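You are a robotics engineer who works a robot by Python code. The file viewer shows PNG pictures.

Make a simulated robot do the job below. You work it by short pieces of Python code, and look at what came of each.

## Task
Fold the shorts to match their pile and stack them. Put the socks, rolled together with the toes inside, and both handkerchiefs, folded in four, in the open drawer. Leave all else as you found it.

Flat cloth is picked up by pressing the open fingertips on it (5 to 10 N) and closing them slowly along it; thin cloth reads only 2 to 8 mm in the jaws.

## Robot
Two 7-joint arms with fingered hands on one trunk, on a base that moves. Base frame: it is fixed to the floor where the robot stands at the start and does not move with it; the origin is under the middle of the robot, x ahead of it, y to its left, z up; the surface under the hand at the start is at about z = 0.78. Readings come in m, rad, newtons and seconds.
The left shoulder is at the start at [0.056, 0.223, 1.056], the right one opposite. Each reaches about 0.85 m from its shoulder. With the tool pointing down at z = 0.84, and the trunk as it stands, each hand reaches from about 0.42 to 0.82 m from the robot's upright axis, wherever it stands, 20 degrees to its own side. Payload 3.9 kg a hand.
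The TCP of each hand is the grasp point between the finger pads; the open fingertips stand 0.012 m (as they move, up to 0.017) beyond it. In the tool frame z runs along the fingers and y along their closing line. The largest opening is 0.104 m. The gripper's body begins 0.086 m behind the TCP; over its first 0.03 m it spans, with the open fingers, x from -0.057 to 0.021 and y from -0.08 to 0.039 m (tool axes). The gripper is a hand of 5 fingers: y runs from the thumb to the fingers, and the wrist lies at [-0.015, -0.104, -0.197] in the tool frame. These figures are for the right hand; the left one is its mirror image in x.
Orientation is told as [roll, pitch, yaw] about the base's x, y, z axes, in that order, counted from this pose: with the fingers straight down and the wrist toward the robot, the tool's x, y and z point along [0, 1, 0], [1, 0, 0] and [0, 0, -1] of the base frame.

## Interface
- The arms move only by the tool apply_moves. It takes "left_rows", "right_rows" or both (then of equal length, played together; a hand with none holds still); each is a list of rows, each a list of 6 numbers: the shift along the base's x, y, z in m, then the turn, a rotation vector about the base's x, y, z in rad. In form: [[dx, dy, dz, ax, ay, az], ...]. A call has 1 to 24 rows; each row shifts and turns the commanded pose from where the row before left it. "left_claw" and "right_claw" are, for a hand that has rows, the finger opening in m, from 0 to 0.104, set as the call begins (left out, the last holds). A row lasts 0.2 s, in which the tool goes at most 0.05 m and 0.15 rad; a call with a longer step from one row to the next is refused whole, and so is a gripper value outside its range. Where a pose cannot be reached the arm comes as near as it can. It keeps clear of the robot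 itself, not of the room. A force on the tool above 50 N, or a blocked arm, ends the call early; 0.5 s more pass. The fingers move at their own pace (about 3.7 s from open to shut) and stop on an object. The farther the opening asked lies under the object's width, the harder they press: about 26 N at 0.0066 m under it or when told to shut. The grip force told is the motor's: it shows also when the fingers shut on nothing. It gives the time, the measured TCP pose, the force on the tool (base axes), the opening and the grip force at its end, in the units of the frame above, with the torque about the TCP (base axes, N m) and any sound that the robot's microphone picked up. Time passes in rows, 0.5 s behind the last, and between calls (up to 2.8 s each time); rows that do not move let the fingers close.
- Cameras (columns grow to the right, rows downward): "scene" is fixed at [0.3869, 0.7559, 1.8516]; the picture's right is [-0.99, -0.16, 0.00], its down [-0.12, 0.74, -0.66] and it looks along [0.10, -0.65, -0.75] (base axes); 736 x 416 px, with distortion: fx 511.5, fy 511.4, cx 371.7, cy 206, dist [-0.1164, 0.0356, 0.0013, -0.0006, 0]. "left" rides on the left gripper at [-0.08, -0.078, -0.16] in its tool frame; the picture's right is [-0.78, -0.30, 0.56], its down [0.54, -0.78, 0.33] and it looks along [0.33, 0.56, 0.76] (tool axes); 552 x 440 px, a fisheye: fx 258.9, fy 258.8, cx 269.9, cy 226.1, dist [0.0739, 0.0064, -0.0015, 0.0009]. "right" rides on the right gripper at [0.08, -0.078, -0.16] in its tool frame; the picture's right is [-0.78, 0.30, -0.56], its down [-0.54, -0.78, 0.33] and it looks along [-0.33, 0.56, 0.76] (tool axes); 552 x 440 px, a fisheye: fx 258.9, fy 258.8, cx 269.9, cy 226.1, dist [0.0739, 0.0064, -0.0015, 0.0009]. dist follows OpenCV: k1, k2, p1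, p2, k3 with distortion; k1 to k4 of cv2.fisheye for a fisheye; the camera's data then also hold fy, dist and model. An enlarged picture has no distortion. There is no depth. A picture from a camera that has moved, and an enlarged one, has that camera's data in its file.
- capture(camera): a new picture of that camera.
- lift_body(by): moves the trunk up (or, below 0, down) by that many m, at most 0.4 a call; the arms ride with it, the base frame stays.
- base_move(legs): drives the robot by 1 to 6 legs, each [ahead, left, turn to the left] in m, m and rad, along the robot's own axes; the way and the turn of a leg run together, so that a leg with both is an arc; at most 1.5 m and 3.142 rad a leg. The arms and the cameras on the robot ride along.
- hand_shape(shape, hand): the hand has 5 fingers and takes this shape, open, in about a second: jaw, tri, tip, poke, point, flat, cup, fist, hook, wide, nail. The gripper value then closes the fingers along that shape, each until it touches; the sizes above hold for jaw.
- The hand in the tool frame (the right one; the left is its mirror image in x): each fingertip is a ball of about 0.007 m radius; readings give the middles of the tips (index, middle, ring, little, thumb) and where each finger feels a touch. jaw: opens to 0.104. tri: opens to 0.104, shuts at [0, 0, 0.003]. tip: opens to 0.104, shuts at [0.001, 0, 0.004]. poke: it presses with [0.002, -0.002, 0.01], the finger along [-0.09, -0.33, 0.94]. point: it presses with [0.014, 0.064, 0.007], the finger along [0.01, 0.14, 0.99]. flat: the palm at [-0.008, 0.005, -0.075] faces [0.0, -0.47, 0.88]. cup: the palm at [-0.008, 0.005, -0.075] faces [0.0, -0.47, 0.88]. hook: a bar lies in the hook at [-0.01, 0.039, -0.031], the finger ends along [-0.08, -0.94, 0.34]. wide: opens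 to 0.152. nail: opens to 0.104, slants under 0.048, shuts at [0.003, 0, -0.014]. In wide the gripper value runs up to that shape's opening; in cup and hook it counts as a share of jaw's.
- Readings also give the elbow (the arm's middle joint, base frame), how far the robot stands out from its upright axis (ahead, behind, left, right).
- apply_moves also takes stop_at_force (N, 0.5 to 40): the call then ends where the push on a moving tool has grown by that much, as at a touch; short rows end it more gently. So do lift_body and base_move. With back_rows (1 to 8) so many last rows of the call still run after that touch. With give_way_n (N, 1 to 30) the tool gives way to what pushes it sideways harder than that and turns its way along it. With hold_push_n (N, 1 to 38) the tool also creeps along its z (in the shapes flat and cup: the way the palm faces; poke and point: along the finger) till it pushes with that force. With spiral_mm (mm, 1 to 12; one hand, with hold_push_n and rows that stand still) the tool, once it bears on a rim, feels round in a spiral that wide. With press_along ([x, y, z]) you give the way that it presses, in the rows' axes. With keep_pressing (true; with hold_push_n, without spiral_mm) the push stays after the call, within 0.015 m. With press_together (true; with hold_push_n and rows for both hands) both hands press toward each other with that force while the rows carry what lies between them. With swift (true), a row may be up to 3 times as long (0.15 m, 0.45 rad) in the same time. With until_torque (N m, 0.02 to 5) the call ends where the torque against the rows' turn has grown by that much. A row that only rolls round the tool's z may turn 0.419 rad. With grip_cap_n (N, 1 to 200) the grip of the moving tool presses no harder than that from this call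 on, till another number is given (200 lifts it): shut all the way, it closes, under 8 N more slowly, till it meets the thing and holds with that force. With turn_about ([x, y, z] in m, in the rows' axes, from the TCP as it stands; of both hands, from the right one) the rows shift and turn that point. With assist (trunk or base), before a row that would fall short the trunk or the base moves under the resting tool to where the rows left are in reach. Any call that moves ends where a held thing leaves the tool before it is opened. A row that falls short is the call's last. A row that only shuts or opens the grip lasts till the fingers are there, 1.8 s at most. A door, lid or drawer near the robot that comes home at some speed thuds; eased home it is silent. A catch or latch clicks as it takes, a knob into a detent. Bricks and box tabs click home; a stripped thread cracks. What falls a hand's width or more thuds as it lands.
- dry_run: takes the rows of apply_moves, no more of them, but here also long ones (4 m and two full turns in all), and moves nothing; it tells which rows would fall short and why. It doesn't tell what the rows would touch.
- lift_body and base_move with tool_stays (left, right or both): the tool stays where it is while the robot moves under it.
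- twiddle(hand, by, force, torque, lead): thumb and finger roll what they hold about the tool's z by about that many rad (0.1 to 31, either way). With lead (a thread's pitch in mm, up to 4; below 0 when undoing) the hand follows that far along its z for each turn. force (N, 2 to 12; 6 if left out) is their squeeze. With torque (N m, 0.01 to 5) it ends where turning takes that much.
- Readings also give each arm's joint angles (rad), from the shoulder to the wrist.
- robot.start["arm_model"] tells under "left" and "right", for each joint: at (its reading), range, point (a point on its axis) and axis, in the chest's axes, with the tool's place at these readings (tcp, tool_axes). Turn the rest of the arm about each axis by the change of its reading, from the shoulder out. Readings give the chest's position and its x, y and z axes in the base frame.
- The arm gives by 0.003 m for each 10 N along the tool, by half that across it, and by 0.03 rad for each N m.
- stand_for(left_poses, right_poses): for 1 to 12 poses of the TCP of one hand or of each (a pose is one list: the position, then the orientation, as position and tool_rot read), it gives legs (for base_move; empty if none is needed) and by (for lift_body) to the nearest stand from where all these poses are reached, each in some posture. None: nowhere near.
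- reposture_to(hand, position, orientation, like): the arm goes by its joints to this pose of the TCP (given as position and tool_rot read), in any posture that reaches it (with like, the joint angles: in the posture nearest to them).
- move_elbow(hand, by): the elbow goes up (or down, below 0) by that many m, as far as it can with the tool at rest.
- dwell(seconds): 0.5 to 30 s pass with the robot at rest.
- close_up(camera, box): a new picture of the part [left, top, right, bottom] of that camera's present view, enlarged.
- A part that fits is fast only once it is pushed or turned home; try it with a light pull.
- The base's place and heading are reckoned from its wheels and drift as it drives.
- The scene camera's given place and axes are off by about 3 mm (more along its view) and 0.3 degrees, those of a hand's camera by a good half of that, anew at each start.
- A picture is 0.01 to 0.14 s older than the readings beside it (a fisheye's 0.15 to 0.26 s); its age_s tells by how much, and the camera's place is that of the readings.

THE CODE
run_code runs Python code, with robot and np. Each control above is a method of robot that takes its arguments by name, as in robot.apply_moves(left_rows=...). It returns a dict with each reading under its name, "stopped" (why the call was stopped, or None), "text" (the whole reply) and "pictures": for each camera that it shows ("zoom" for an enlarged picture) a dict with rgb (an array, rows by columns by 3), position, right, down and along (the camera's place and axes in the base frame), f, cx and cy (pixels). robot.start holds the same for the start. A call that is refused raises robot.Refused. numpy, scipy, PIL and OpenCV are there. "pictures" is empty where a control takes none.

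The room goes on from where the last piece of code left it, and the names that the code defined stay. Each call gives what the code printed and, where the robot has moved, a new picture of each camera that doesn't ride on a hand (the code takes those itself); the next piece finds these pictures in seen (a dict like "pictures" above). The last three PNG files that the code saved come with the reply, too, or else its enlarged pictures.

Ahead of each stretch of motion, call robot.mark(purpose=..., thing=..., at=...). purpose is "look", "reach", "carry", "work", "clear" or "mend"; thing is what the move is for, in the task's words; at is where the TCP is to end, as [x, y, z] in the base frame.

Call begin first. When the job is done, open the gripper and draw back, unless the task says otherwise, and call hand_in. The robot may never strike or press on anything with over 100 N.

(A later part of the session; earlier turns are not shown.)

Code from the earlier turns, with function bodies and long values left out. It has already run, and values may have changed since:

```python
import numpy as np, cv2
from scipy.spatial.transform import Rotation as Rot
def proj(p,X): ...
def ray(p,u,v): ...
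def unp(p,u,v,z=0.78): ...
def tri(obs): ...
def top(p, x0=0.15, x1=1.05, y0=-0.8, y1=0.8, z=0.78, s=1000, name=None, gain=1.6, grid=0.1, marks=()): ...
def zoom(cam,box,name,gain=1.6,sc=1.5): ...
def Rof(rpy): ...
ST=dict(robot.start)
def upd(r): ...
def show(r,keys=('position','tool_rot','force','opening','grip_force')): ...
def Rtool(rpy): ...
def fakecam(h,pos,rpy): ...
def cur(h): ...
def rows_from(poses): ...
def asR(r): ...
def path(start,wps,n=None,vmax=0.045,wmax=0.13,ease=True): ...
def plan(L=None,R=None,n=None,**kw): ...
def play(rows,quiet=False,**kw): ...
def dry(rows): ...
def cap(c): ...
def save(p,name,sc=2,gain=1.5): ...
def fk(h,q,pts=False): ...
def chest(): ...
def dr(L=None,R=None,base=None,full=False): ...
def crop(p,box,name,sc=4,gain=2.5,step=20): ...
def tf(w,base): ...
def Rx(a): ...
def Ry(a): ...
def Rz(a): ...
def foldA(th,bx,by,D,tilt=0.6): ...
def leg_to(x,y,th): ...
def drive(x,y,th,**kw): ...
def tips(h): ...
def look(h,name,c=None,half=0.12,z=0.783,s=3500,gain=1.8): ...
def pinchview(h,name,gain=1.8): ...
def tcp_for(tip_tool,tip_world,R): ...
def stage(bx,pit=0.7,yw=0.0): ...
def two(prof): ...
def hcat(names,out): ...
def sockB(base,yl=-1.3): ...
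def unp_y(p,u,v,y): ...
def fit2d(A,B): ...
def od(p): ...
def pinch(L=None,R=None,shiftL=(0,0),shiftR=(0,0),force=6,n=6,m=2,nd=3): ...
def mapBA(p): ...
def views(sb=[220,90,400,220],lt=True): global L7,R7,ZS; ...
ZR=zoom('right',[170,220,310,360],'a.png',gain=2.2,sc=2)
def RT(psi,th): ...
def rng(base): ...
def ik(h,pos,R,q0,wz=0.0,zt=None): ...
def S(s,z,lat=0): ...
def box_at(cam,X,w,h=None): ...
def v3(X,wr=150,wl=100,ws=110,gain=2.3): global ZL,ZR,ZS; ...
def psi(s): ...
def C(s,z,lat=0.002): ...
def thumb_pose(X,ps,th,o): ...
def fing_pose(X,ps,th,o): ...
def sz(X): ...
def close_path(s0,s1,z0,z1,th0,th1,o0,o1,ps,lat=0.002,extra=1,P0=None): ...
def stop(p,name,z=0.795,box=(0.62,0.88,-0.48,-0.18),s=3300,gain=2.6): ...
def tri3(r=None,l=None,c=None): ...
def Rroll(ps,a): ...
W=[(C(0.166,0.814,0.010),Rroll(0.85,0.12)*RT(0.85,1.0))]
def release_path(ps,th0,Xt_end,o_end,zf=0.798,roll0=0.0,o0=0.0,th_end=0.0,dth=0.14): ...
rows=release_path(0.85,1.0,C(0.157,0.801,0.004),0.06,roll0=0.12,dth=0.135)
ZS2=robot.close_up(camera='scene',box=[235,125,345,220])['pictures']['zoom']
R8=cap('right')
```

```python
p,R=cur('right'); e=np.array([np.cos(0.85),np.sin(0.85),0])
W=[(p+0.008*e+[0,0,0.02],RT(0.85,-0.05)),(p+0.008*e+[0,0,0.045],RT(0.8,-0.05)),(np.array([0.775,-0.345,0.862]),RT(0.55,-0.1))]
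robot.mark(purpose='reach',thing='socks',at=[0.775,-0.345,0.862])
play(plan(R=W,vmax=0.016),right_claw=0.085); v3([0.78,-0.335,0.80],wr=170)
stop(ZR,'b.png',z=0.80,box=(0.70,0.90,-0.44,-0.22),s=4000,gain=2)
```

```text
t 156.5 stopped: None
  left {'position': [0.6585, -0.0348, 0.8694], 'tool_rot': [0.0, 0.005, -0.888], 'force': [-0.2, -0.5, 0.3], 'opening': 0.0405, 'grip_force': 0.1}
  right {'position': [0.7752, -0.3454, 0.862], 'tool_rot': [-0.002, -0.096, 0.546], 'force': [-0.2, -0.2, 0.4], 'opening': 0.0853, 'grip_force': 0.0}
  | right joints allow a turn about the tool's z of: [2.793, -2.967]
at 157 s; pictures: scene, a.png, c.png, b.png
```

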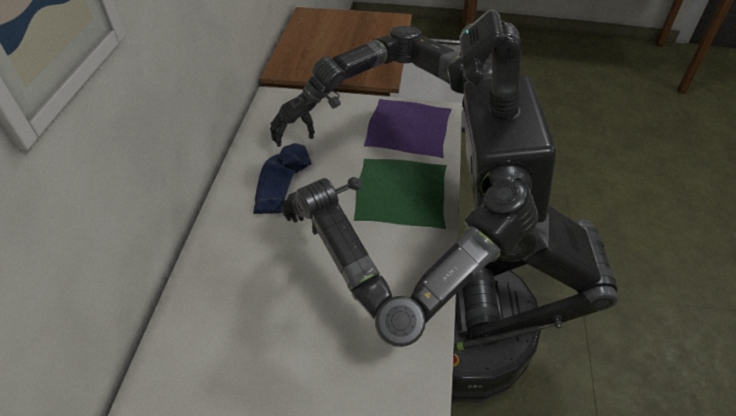

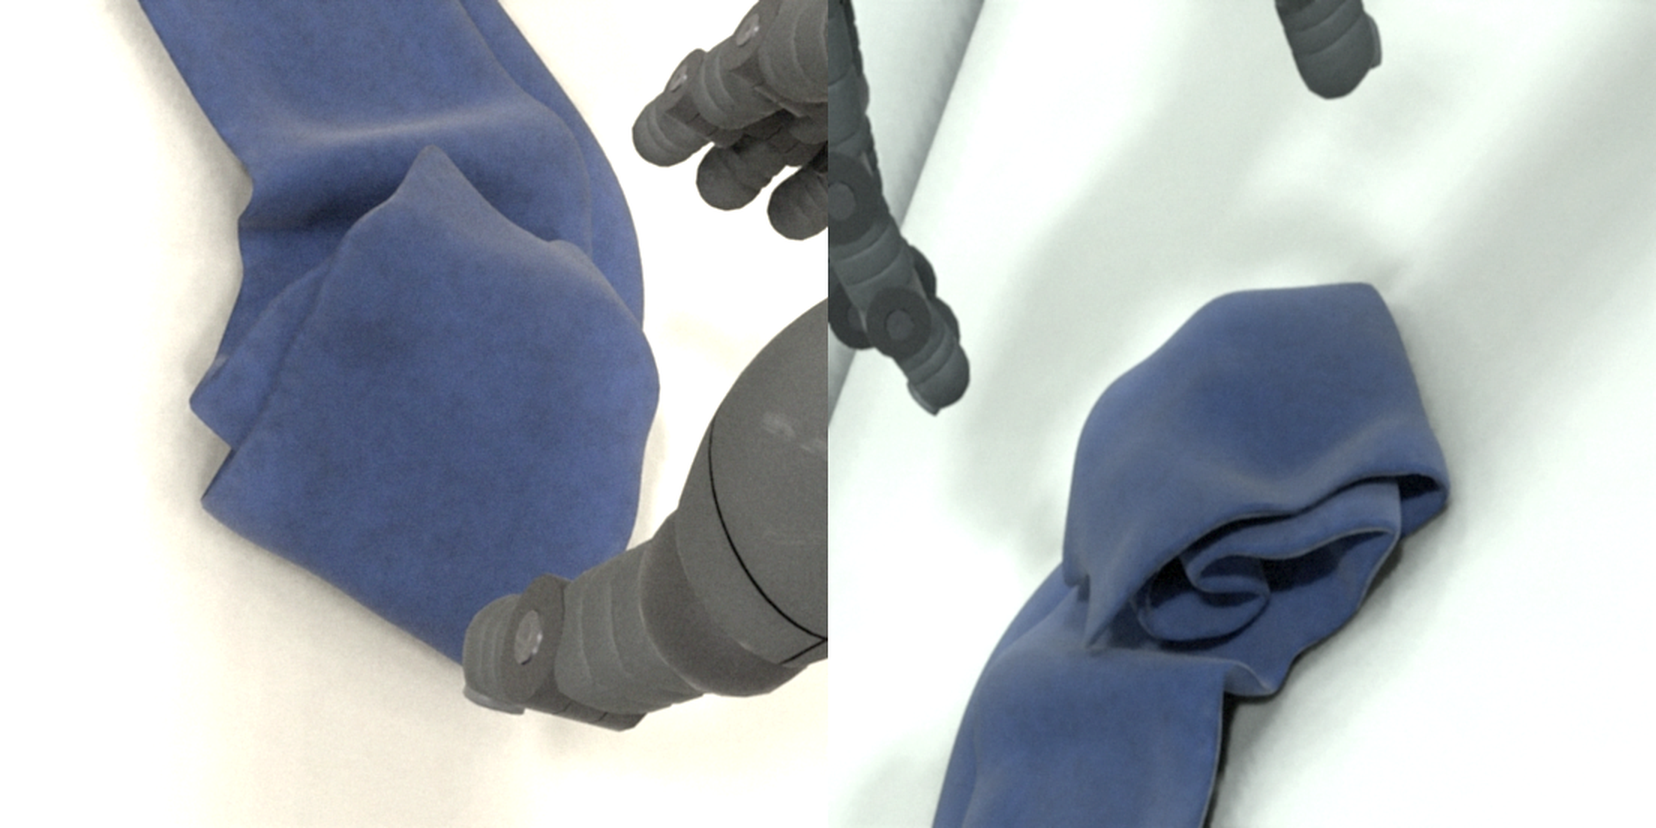

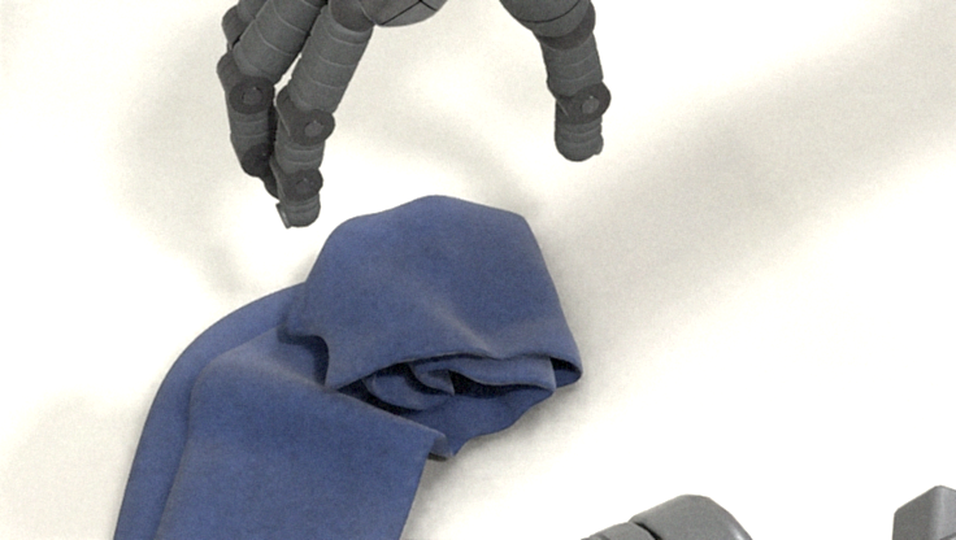

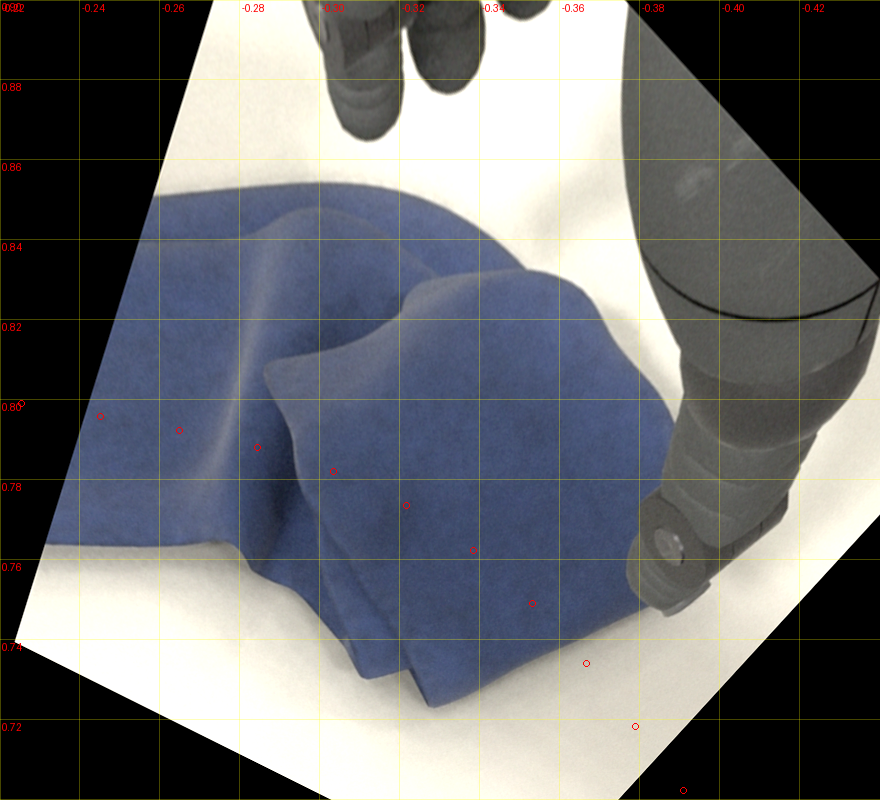

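```python
ps=0.5; e=np.array([np.cos(ps),np.sin(ps),0]); nl=np.array([-e[1],e[0],0])
B0=np.array([0.742,-0.364,0])+0.003*nl
def Q(s,z,lat=0): return B0+s*e+lat*nl+[0,0,z]
o=0.062
W=[thumb_pose(Q(-0.016,0.815),ps,-0.25,o),thumb_pose(Q(-0.013,0.7905),ps,-0.24,o)]
robot.mark(purpose='reach',thing='socks',at=[float(v) for v in W[-1][0]])
play(plan(R=W,vmax=0.018),right_claw=o,quiet=True); print(tips('right').round(3))
rows=close_path(0,0.031,0.7905,0.7915,-0.24,-0.24,o,0.0,ps,P0=Q(-0.013,0.7905))
robot.mark(purpose='work',thing='socks',at=[float(v) for v in Q(0.026,0.797)])
play(rows,right_claw=0.0); print(tips('right').round(3)); v3(Q(0.03,0.805),wr=170)
```

```text
[[ 0.791 -0.327  0.809]
 [ 0.8   -0.341  0.809]
 [ 0.807 -0.355  0.813]
 [ 0.813 -0.37   0.824]
 [ 0.729 -0.368  0.791]]
t 161.0 stopped: None
  left {'position': [0.6579, -0.0346, 0.8698], 'tool_rot': [0.002, 0.005, -0.888], 'force': [-0.2, -0.4, 0.2], 'opening': 0.0405, 'grip_force': 0.1}
  right {'position': [0.7618, -0.349, 0.8002], 'tool_rot': [-0.005, -0.244, 0.504], 'force': [-0.5, 0.7, 5.6], 'opening': 0.0, 'grip_force': 25.5}
  | right joints allow a turn about the tool's z of: [2.443, -3.316]
[[ 0.766 -0.342  0.796]
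 [ 0.773 -0.359  0.797]
 [ 0.776 -0.372  0.8  ]
 [ 0.782 -0.386  0.812]
 [ 0.753 -0.355  0.795]]
at 162 s; pictures: scene, a.png, c.png
```

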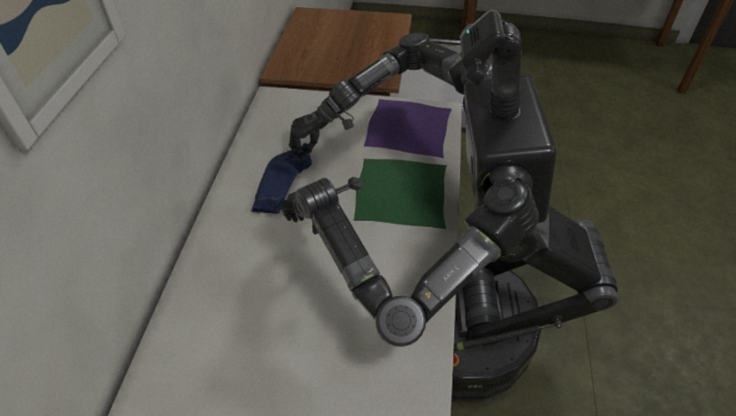

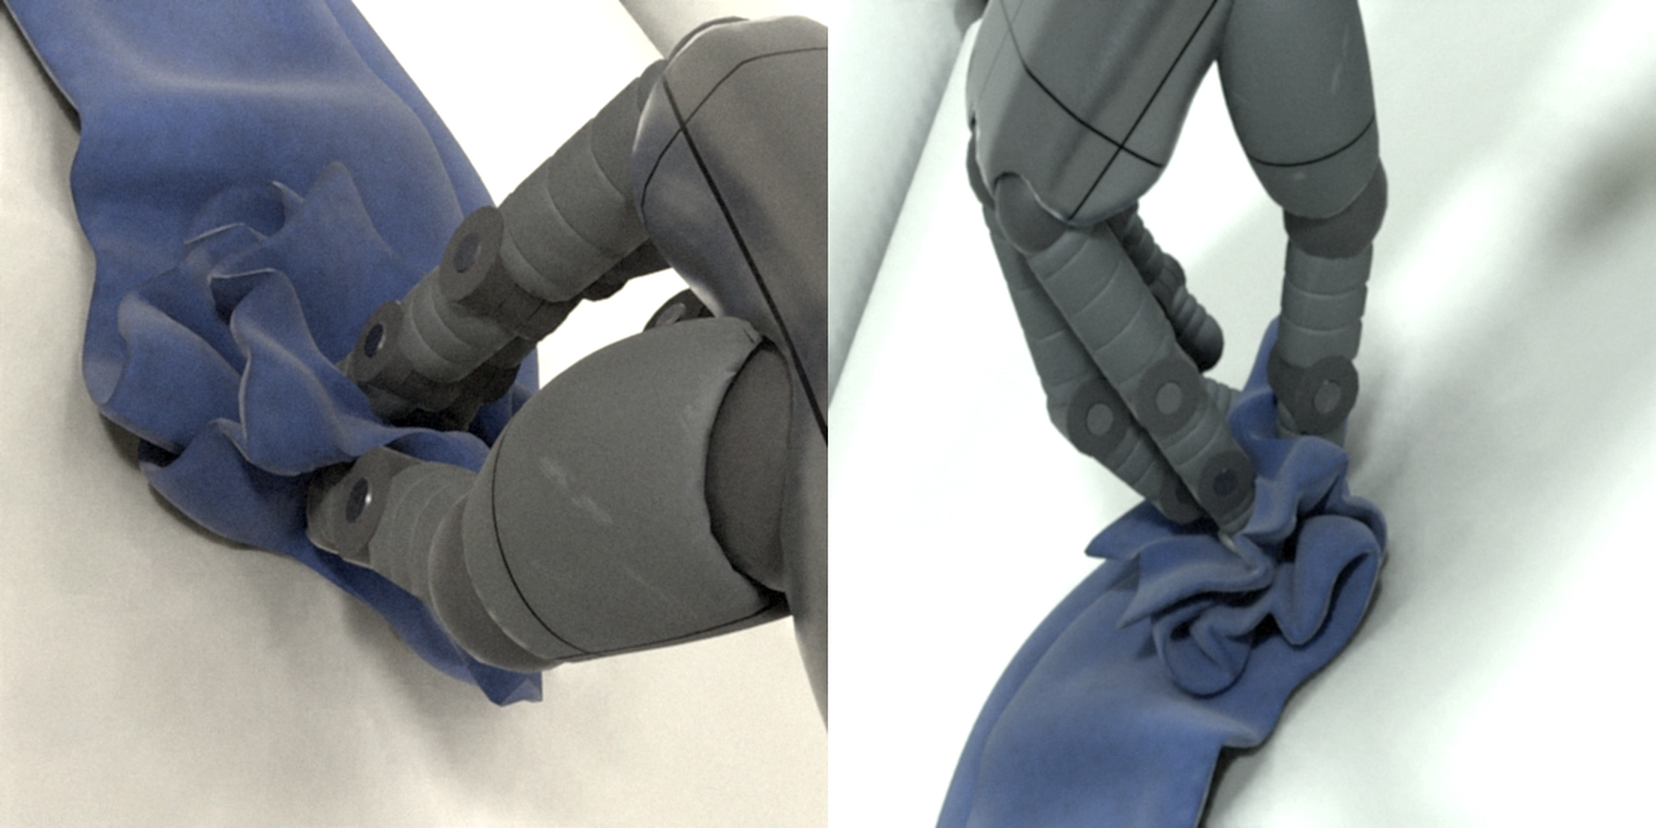

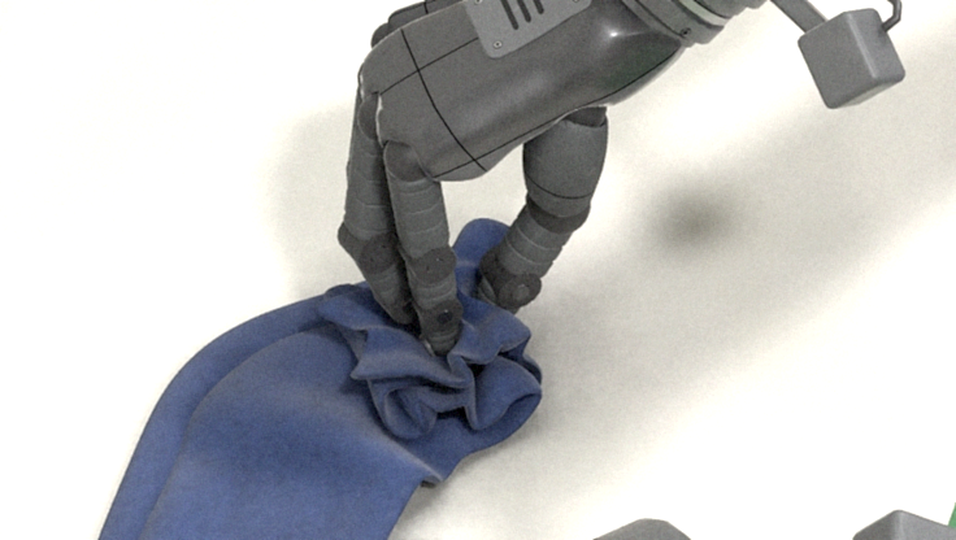

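```python
W=[(Q(0.026,0.82,0.002),RT(0.52,-0.05)),(Q(0.036,0.843,0.004),RT(0.58,0.35))]
robot.mark(purpose='work',thing='socks',at=[float(v) for v in W[-1][0]])
play(plan(R=W,vmax=0.014,wmax=0.1)); v3(Q(0.035,0.815),wr=170)
```

```text
t 163.6 stopped: None
  left {'position': [0.658, -0.0347, 0.87], 'tool_rot': [0.002, 0.005, -0.888], 'force': [0.0, -0.5, 0.3], 'opening': 0.0405, 'grip_force': 0.1}
  right {'position': [0.7706, -0.3416, 0.8404], 'tool_rot': [0.0, 0.356, 0.578], 'force': [-0.2, 0.4, 0.1], 'opening': 0.0, 'grip_force': 26.2}
  | right joints allow a turn about the tool's z of: [2.269, -1.396]
at 165 s; pictures: scene, a.png, c.png
```

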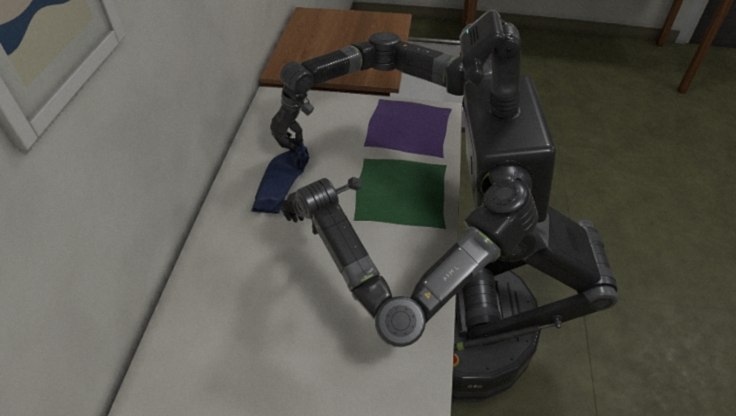

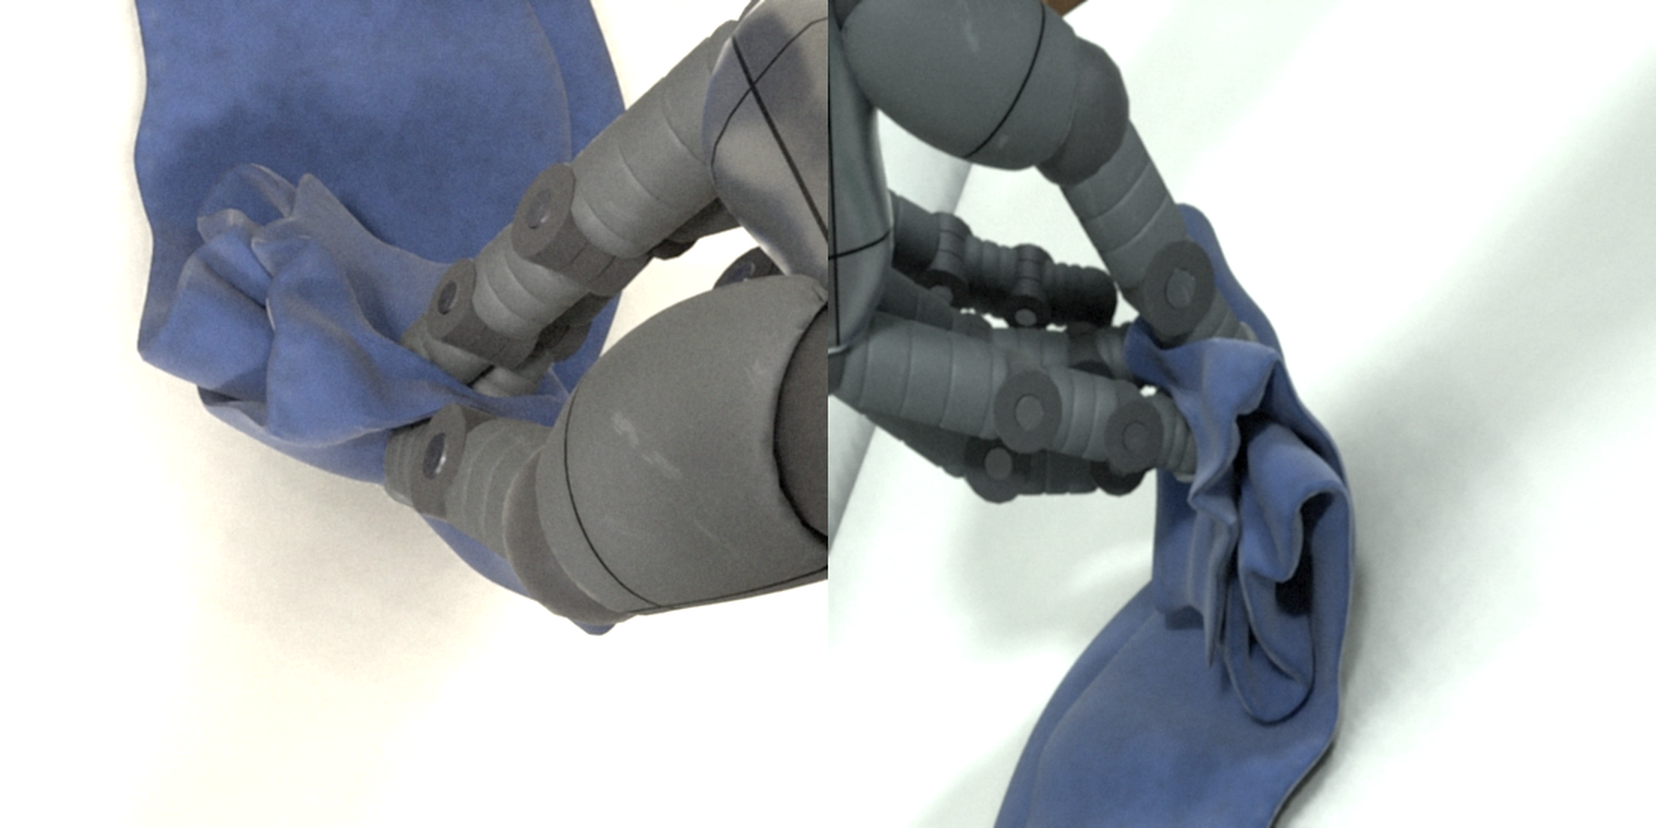

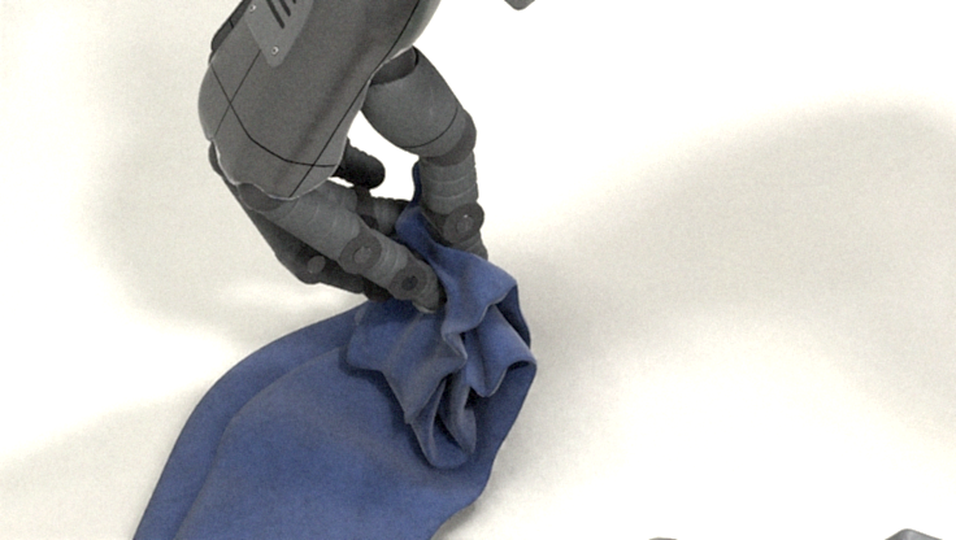

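```python
W=[([0.779,-0.336,0.838],RT(0.66,0.62)),([0.794,-0.321,0.828],RT(0.8,0.68)),([0.806,-0.303,0.820],RT(0.98,0.55))]
rows=plan(R=W,vmax=0.012,wmax=0.1)
robot.mark(purpose='work',thing='socks',at=[float(v) for v in W[-1][0]])
if 'every row' in dry(rows):
    play(rows); print(ST['right_elbow'],tips('right').round(3)); v3([0.795,-0.315,0.805],wr=190,wl=110)
```

```text
8 rows: every row is in reach
t 166.9 stopped: None
  left {'position': [0.6581, -0.0341, 0.8697], 'tool_rot': [0.0, 0.004, -0.888], 'force': [0.1, -0.5, 0.4], 'opening': 0.0405, 'grip_force': 0.1}
  right {'position': [0.8057, -0.3018, 0.8197], 'tool_rot': [-0.003, 0.552, 0.979], 'force': [0.2, 1.5, 0.4], 'opening': 0.0, 'grip_force': 25.9}
  | right joints allow a turn about the tool's z of: [2.094, -0.524]
[0.579, -0.478, 1.031] [[ 0.8   -0.298  0.815]
 [ 0.811 -0.305  0.813]
 [ 0.828 -0.317  0.821]
 [ 0.845 -0.319  0.828]
 [ 0.799 -0.311  0.823]]
at 167 s; pictures: scene, a.png, c.png
```

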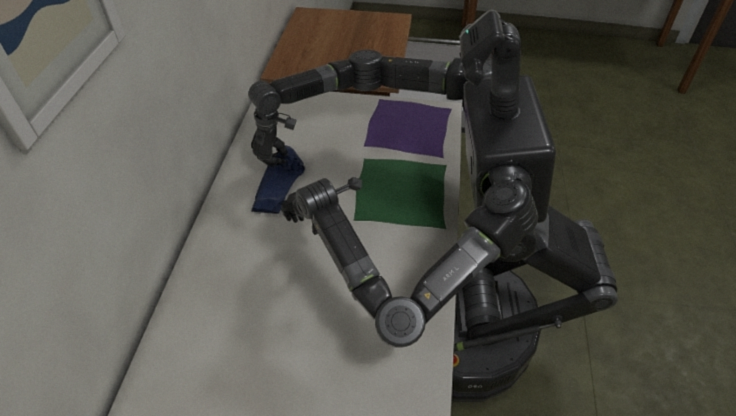

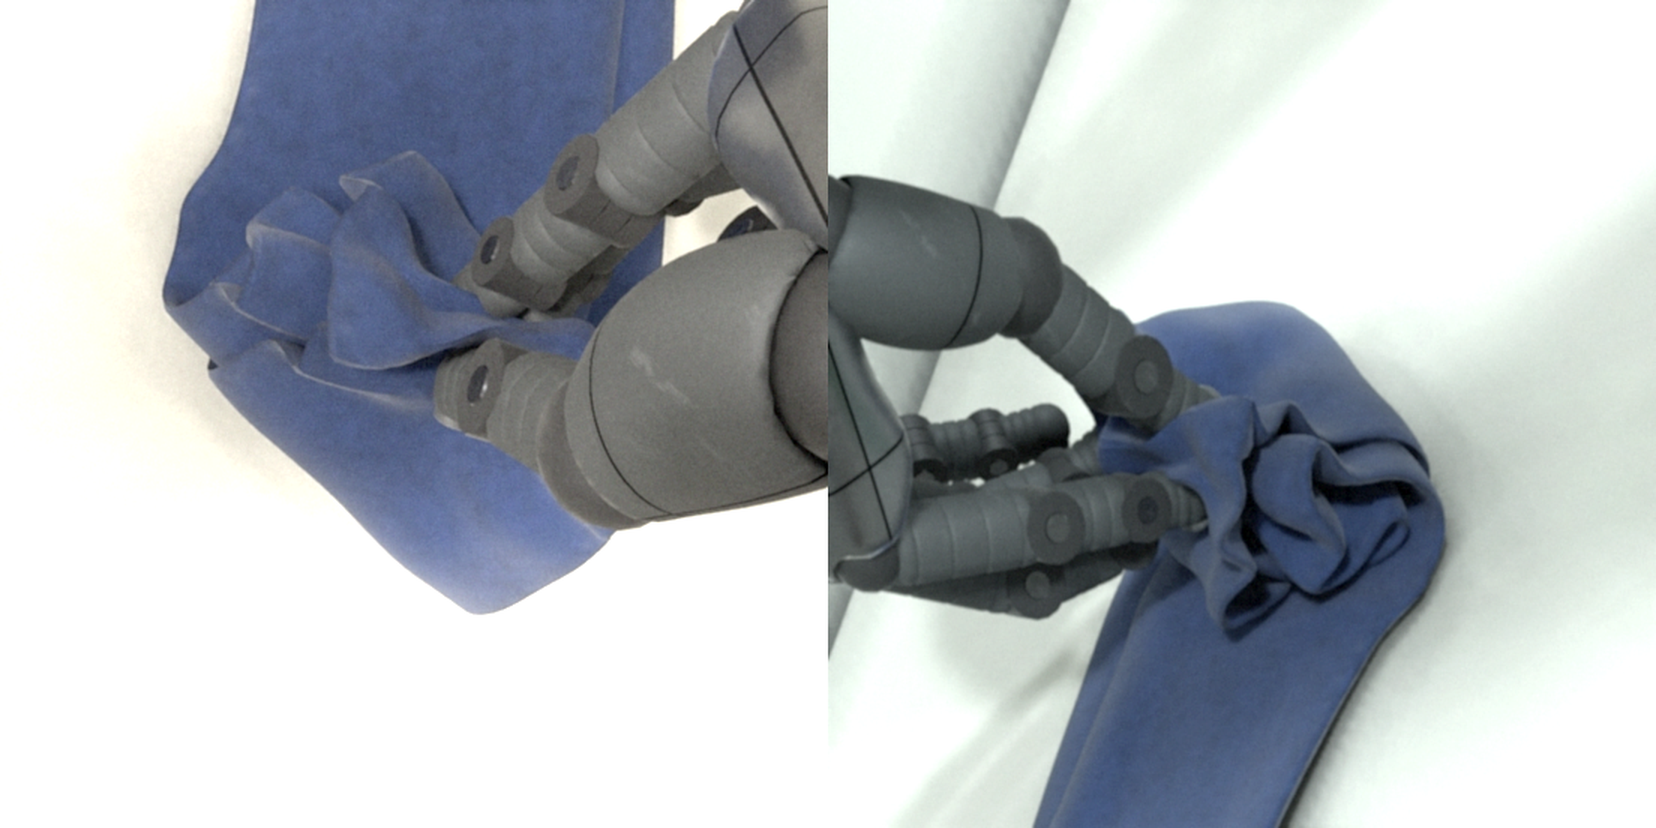

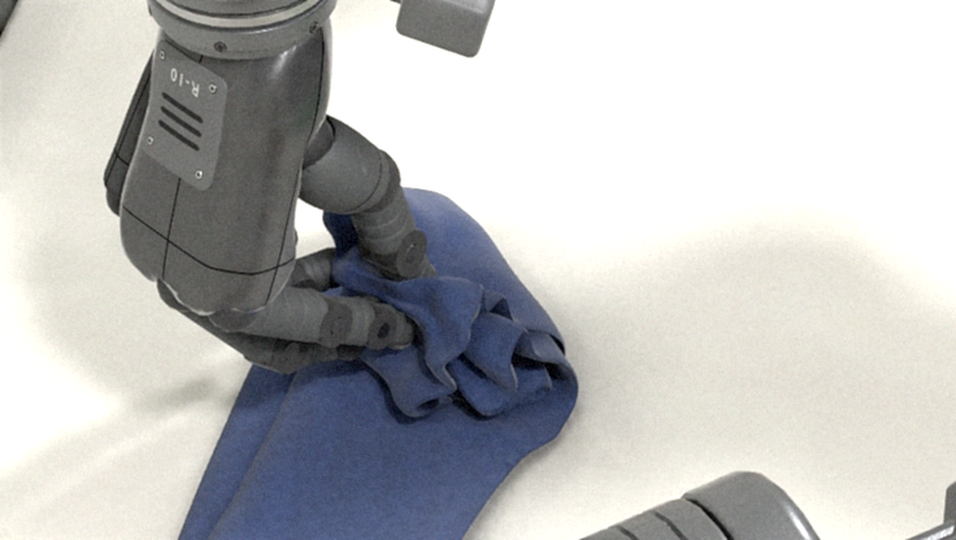

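```python
W=[([0.812,-0.282,0.811],RT(1.2,0.42))]
rows=plan(R=W,vmax=0.008,wmax=0.08)
if 'every row' in dry(rows):
    play(rows); print(ST['right_elbow'],tips('right').round(3)); v3([0.80,-0.30,0.80],wr=190,wl=100)
```

```text
5 rows: every row is in reach
t 168.3 stopped: None
  left {'position': [0.6582, -0.0343, 0.8697], 'tool_rot': [0.0, 0.004, -0.888], 'force': [0.2, -0.4, 0.4], 'opening': 0.0405, 'grip_force': 0.0}
  right {'position': [0.8122, -0.2822, 0.8111], 'tool_rot': [0.0, 0.415, 1.201], 'force': [0.6, 1.3, 0.3], 'opening': 0.0, 'grip_force': 26.0}
  | right joints allow a turn about the tool's z of: [2.443, -0.524]
[0.577, -0.487, 1.022] [[ 0.808 -0.276  0.805]
 [ 0.818 -0.283  0.805]
 [ 0.837 -0.292  0.812]
 [ 0.854 -0.291  0.821]
 [ 0.808 -0.293  0.812]]
at 169 s; pictures: scene, a.png, c.png
```

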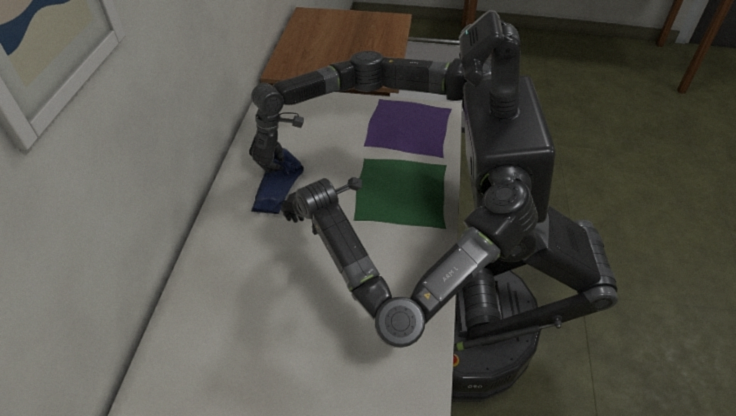

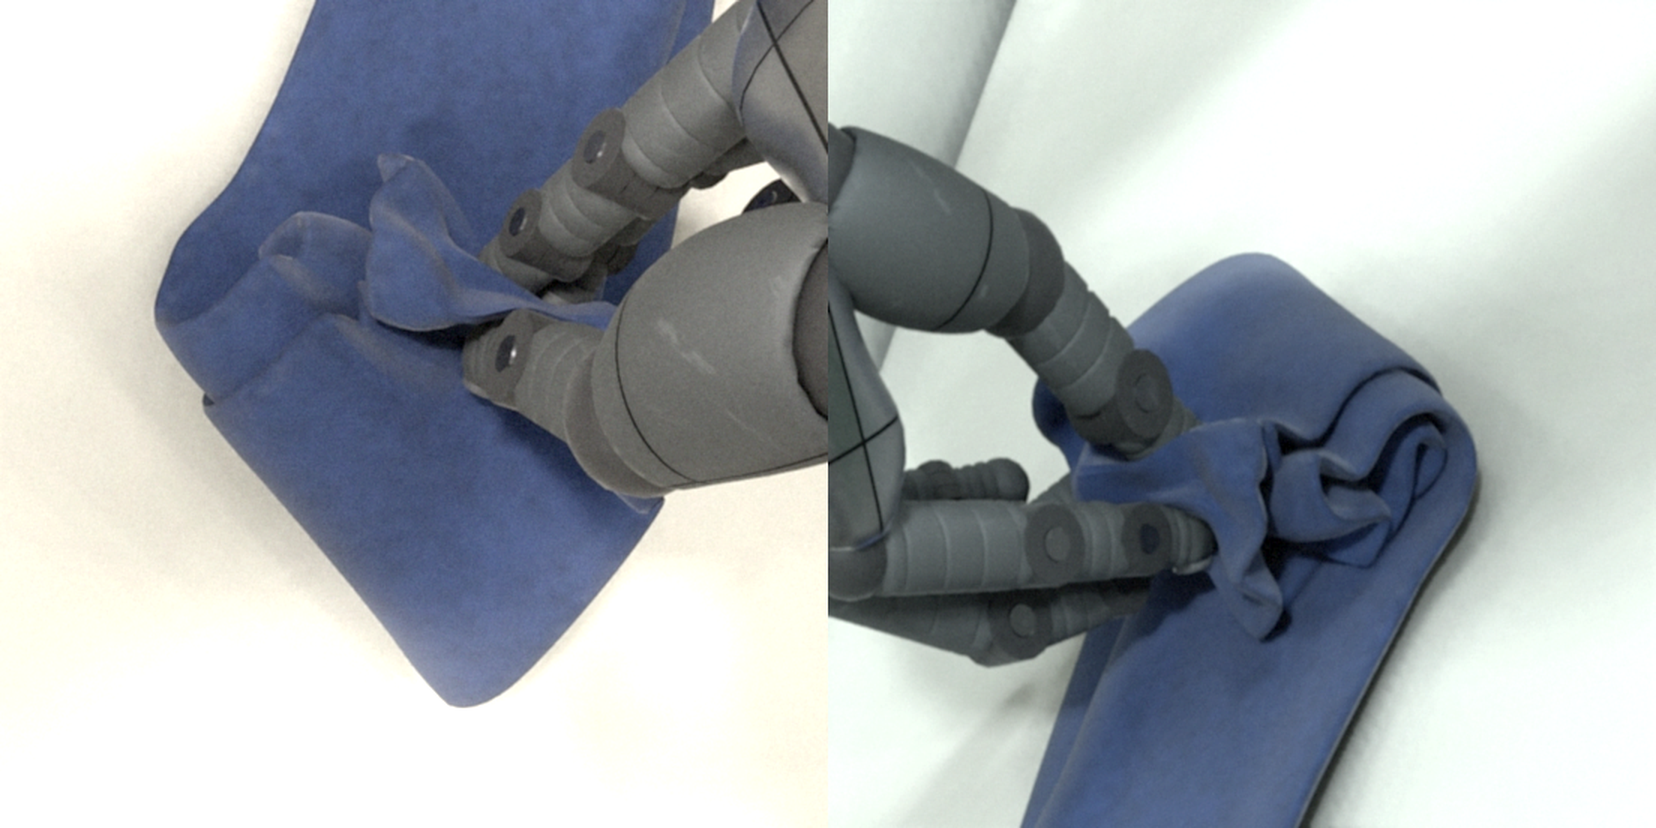

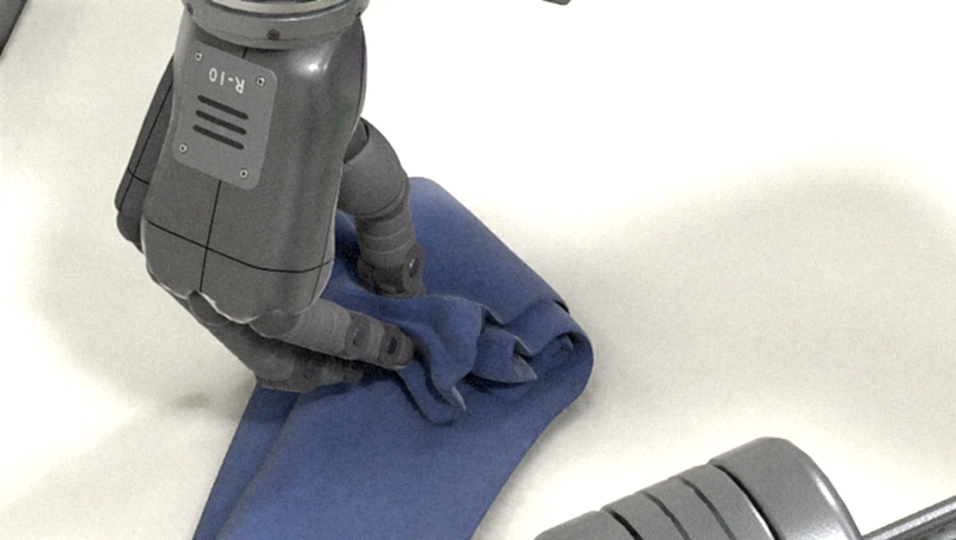

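```python
W=[([0.809,-0.286,0.824],RT(1.12,0.7)),([0.790,-0.310,0.826],RT(0.98,0.9)),([0.785,-0.316,0.817],RT(0.95,0.8))]
rows=plan(R=W,vmax=0.01,wmax=0.1)
robot.mark(purpose='work',thing='socks',at=[float(v) for v in W[-1][0]])
if 'every row' in dry(rows):
    play(rows); print(ST['right_elbow'],tips('right').round(3)); v3([0.78,-0.32,0.805],wr=190,wl=100)
```

```text
9 rows: every row is in reach
t 170.8 stopped: None
  left {'position': [0.6581, -0.0339, 0.8696], 'tool_rot': [0.0, 0.004, -0.888], 'force': [0.1, -0.3, 0.0], 'opening': 0.0405, 'grip_force': 0.2}
  right {'position': [0.7852, -0.3154, 0.8169], 'tool_rot': [0.002, 0.803, 0.948], 'force': [0.4, 2.0, 0.5], 'opening': 0.0, 'grip_force': 26.0}
  | right joints allow a turn about the tool's z of: [1.92, -0.349]
[0.584, -0.439, 1.035] [[ 0.779 -0.312  0.812]
 [ 0.789 -0.32   0.811]
 [ 0.807 -0.331  0.818]
 [ 0.825 -0.332  0.823]
 [ 0.778 -0.324  0.823]]
at 171 s; pictures: scene, a.png, c.png
```

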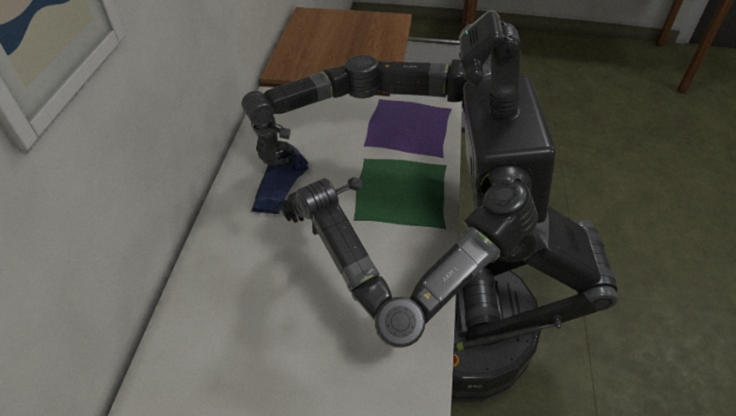

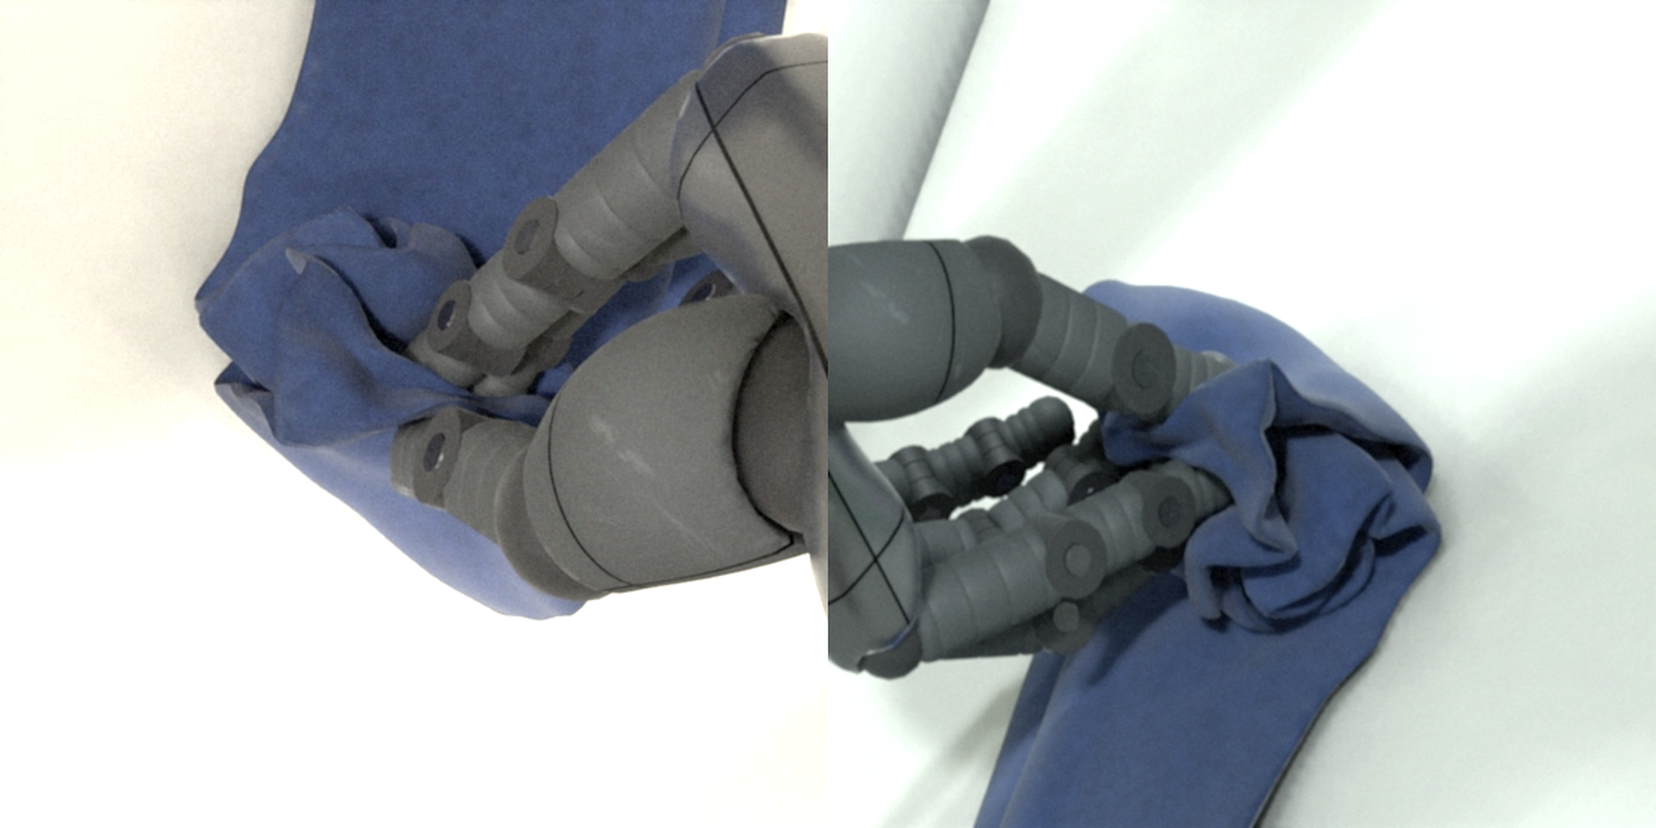

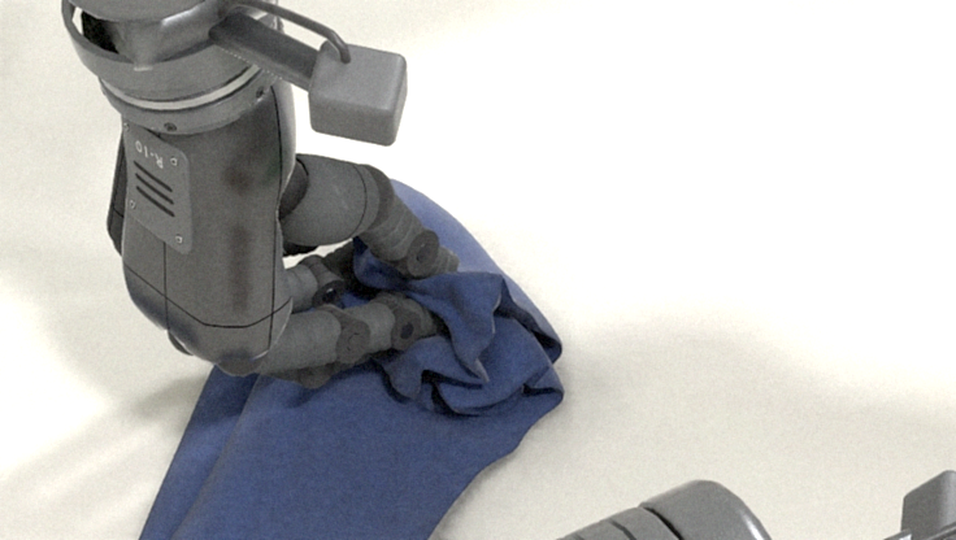

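```python
rows=release_path(0.95,0.8,np.array([0.777,-0.326,0.812]),0.045,zf=0.812,th_end=-0.15,dth=0.135)
robot.mark(purpose='work',thing='socks',at=[0.795,-0.30,0.82])
if 'every row' in dry(rows):
    play(rows,right_claw=0.045); print(ST['right_elbow'],tips('right').round(3)); v3([0.78,-0.32,0.80],wr=190,wl=100)
```

```text
9 rows: every row is in reach
t 173.0 stopped: None
  left {'position': [0.6583, -0.0347, 0.8697], 'tool_rot': [0.002, 0.005, -0.888], 'force': [0.1, -0.4, 0.7], 'opening': 0.0405, 'grip_force': 0.0}
  right {'position': [0.7937, -0.3032, 0.8196], 'tool_rot': [-0.003, -0.148, 0.951], 'force': [-0.2, -0.7, 0.0], 'opening': 0.0454, 'grip_force': 0.0}
  | right joints allow a turn about the tool's z of: [3.316, -2.094]
[0.504, -0.625, 0.979] [[ 0.807 -0.276  0.82 ]
 [ 0.82  -0.286  0.82 ]
 [ 0.833 -0.295  0.824]
 [ 0.846 -0.304  0.837]
 [ 0.777 -0.326  0.813]]
at 173 s; pictures: scene, a.png, c.png
```

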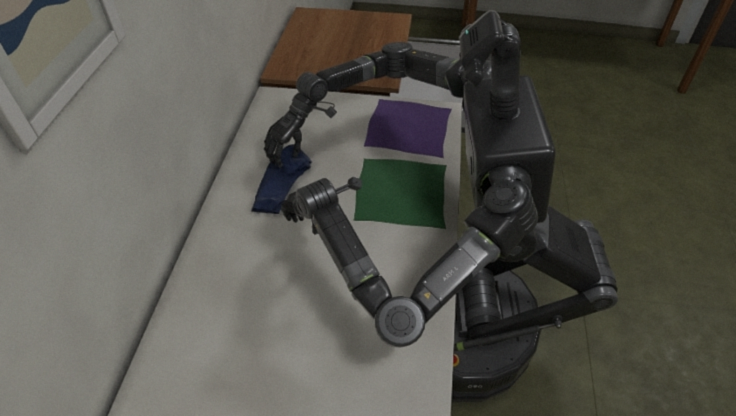

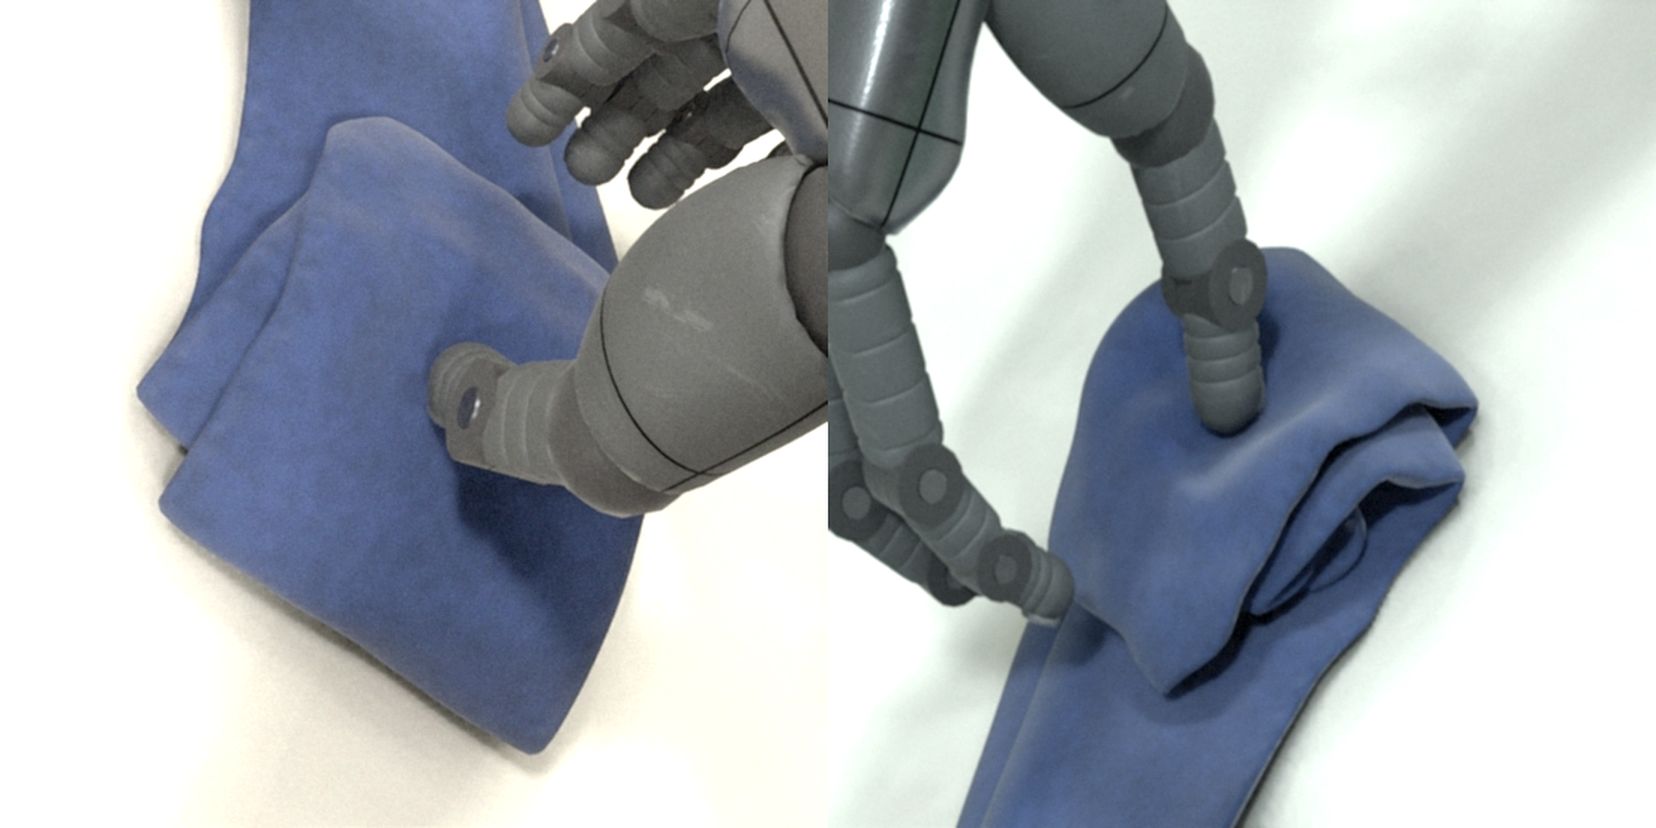

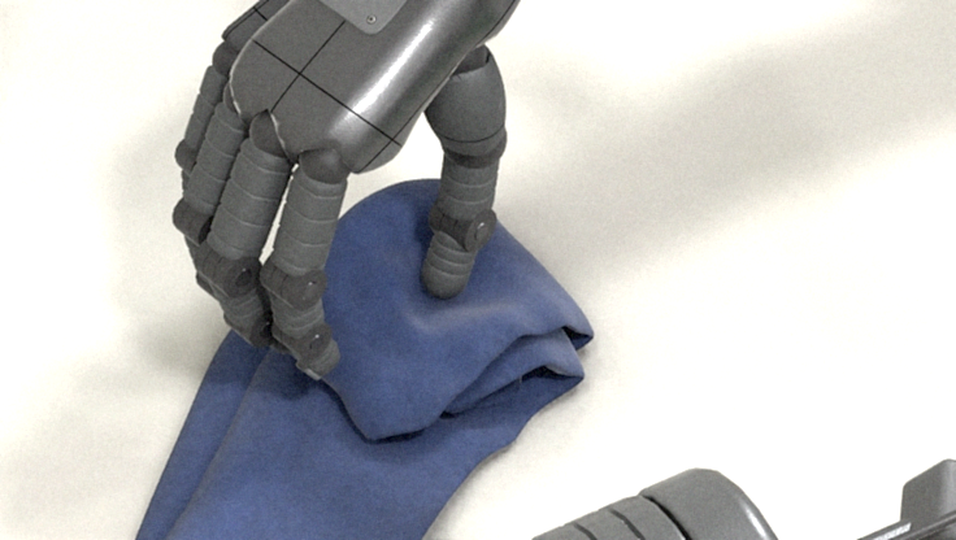

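```python
stop(ZR,'b.png',z=0.80,box=(0.70,0.90,-0.42,-0.22),s=4000,gain=2)
z=robot.close_up(camera='left',box=box_at('left',[0.785,-0.30,0.795],50))['pictures']['zoom']; save(z,'a.png',sc=2,gain=3.5)
z=robot.close_up(camera='scene',box=box_at('scene',[0.795,-0.285,0.795],70,40))['pictures']['zoom']; save(z,'c.png',sc=1.5,gain=3.5)
```

```text
at 173 s; pictures: b.png, a.png, c.png
```

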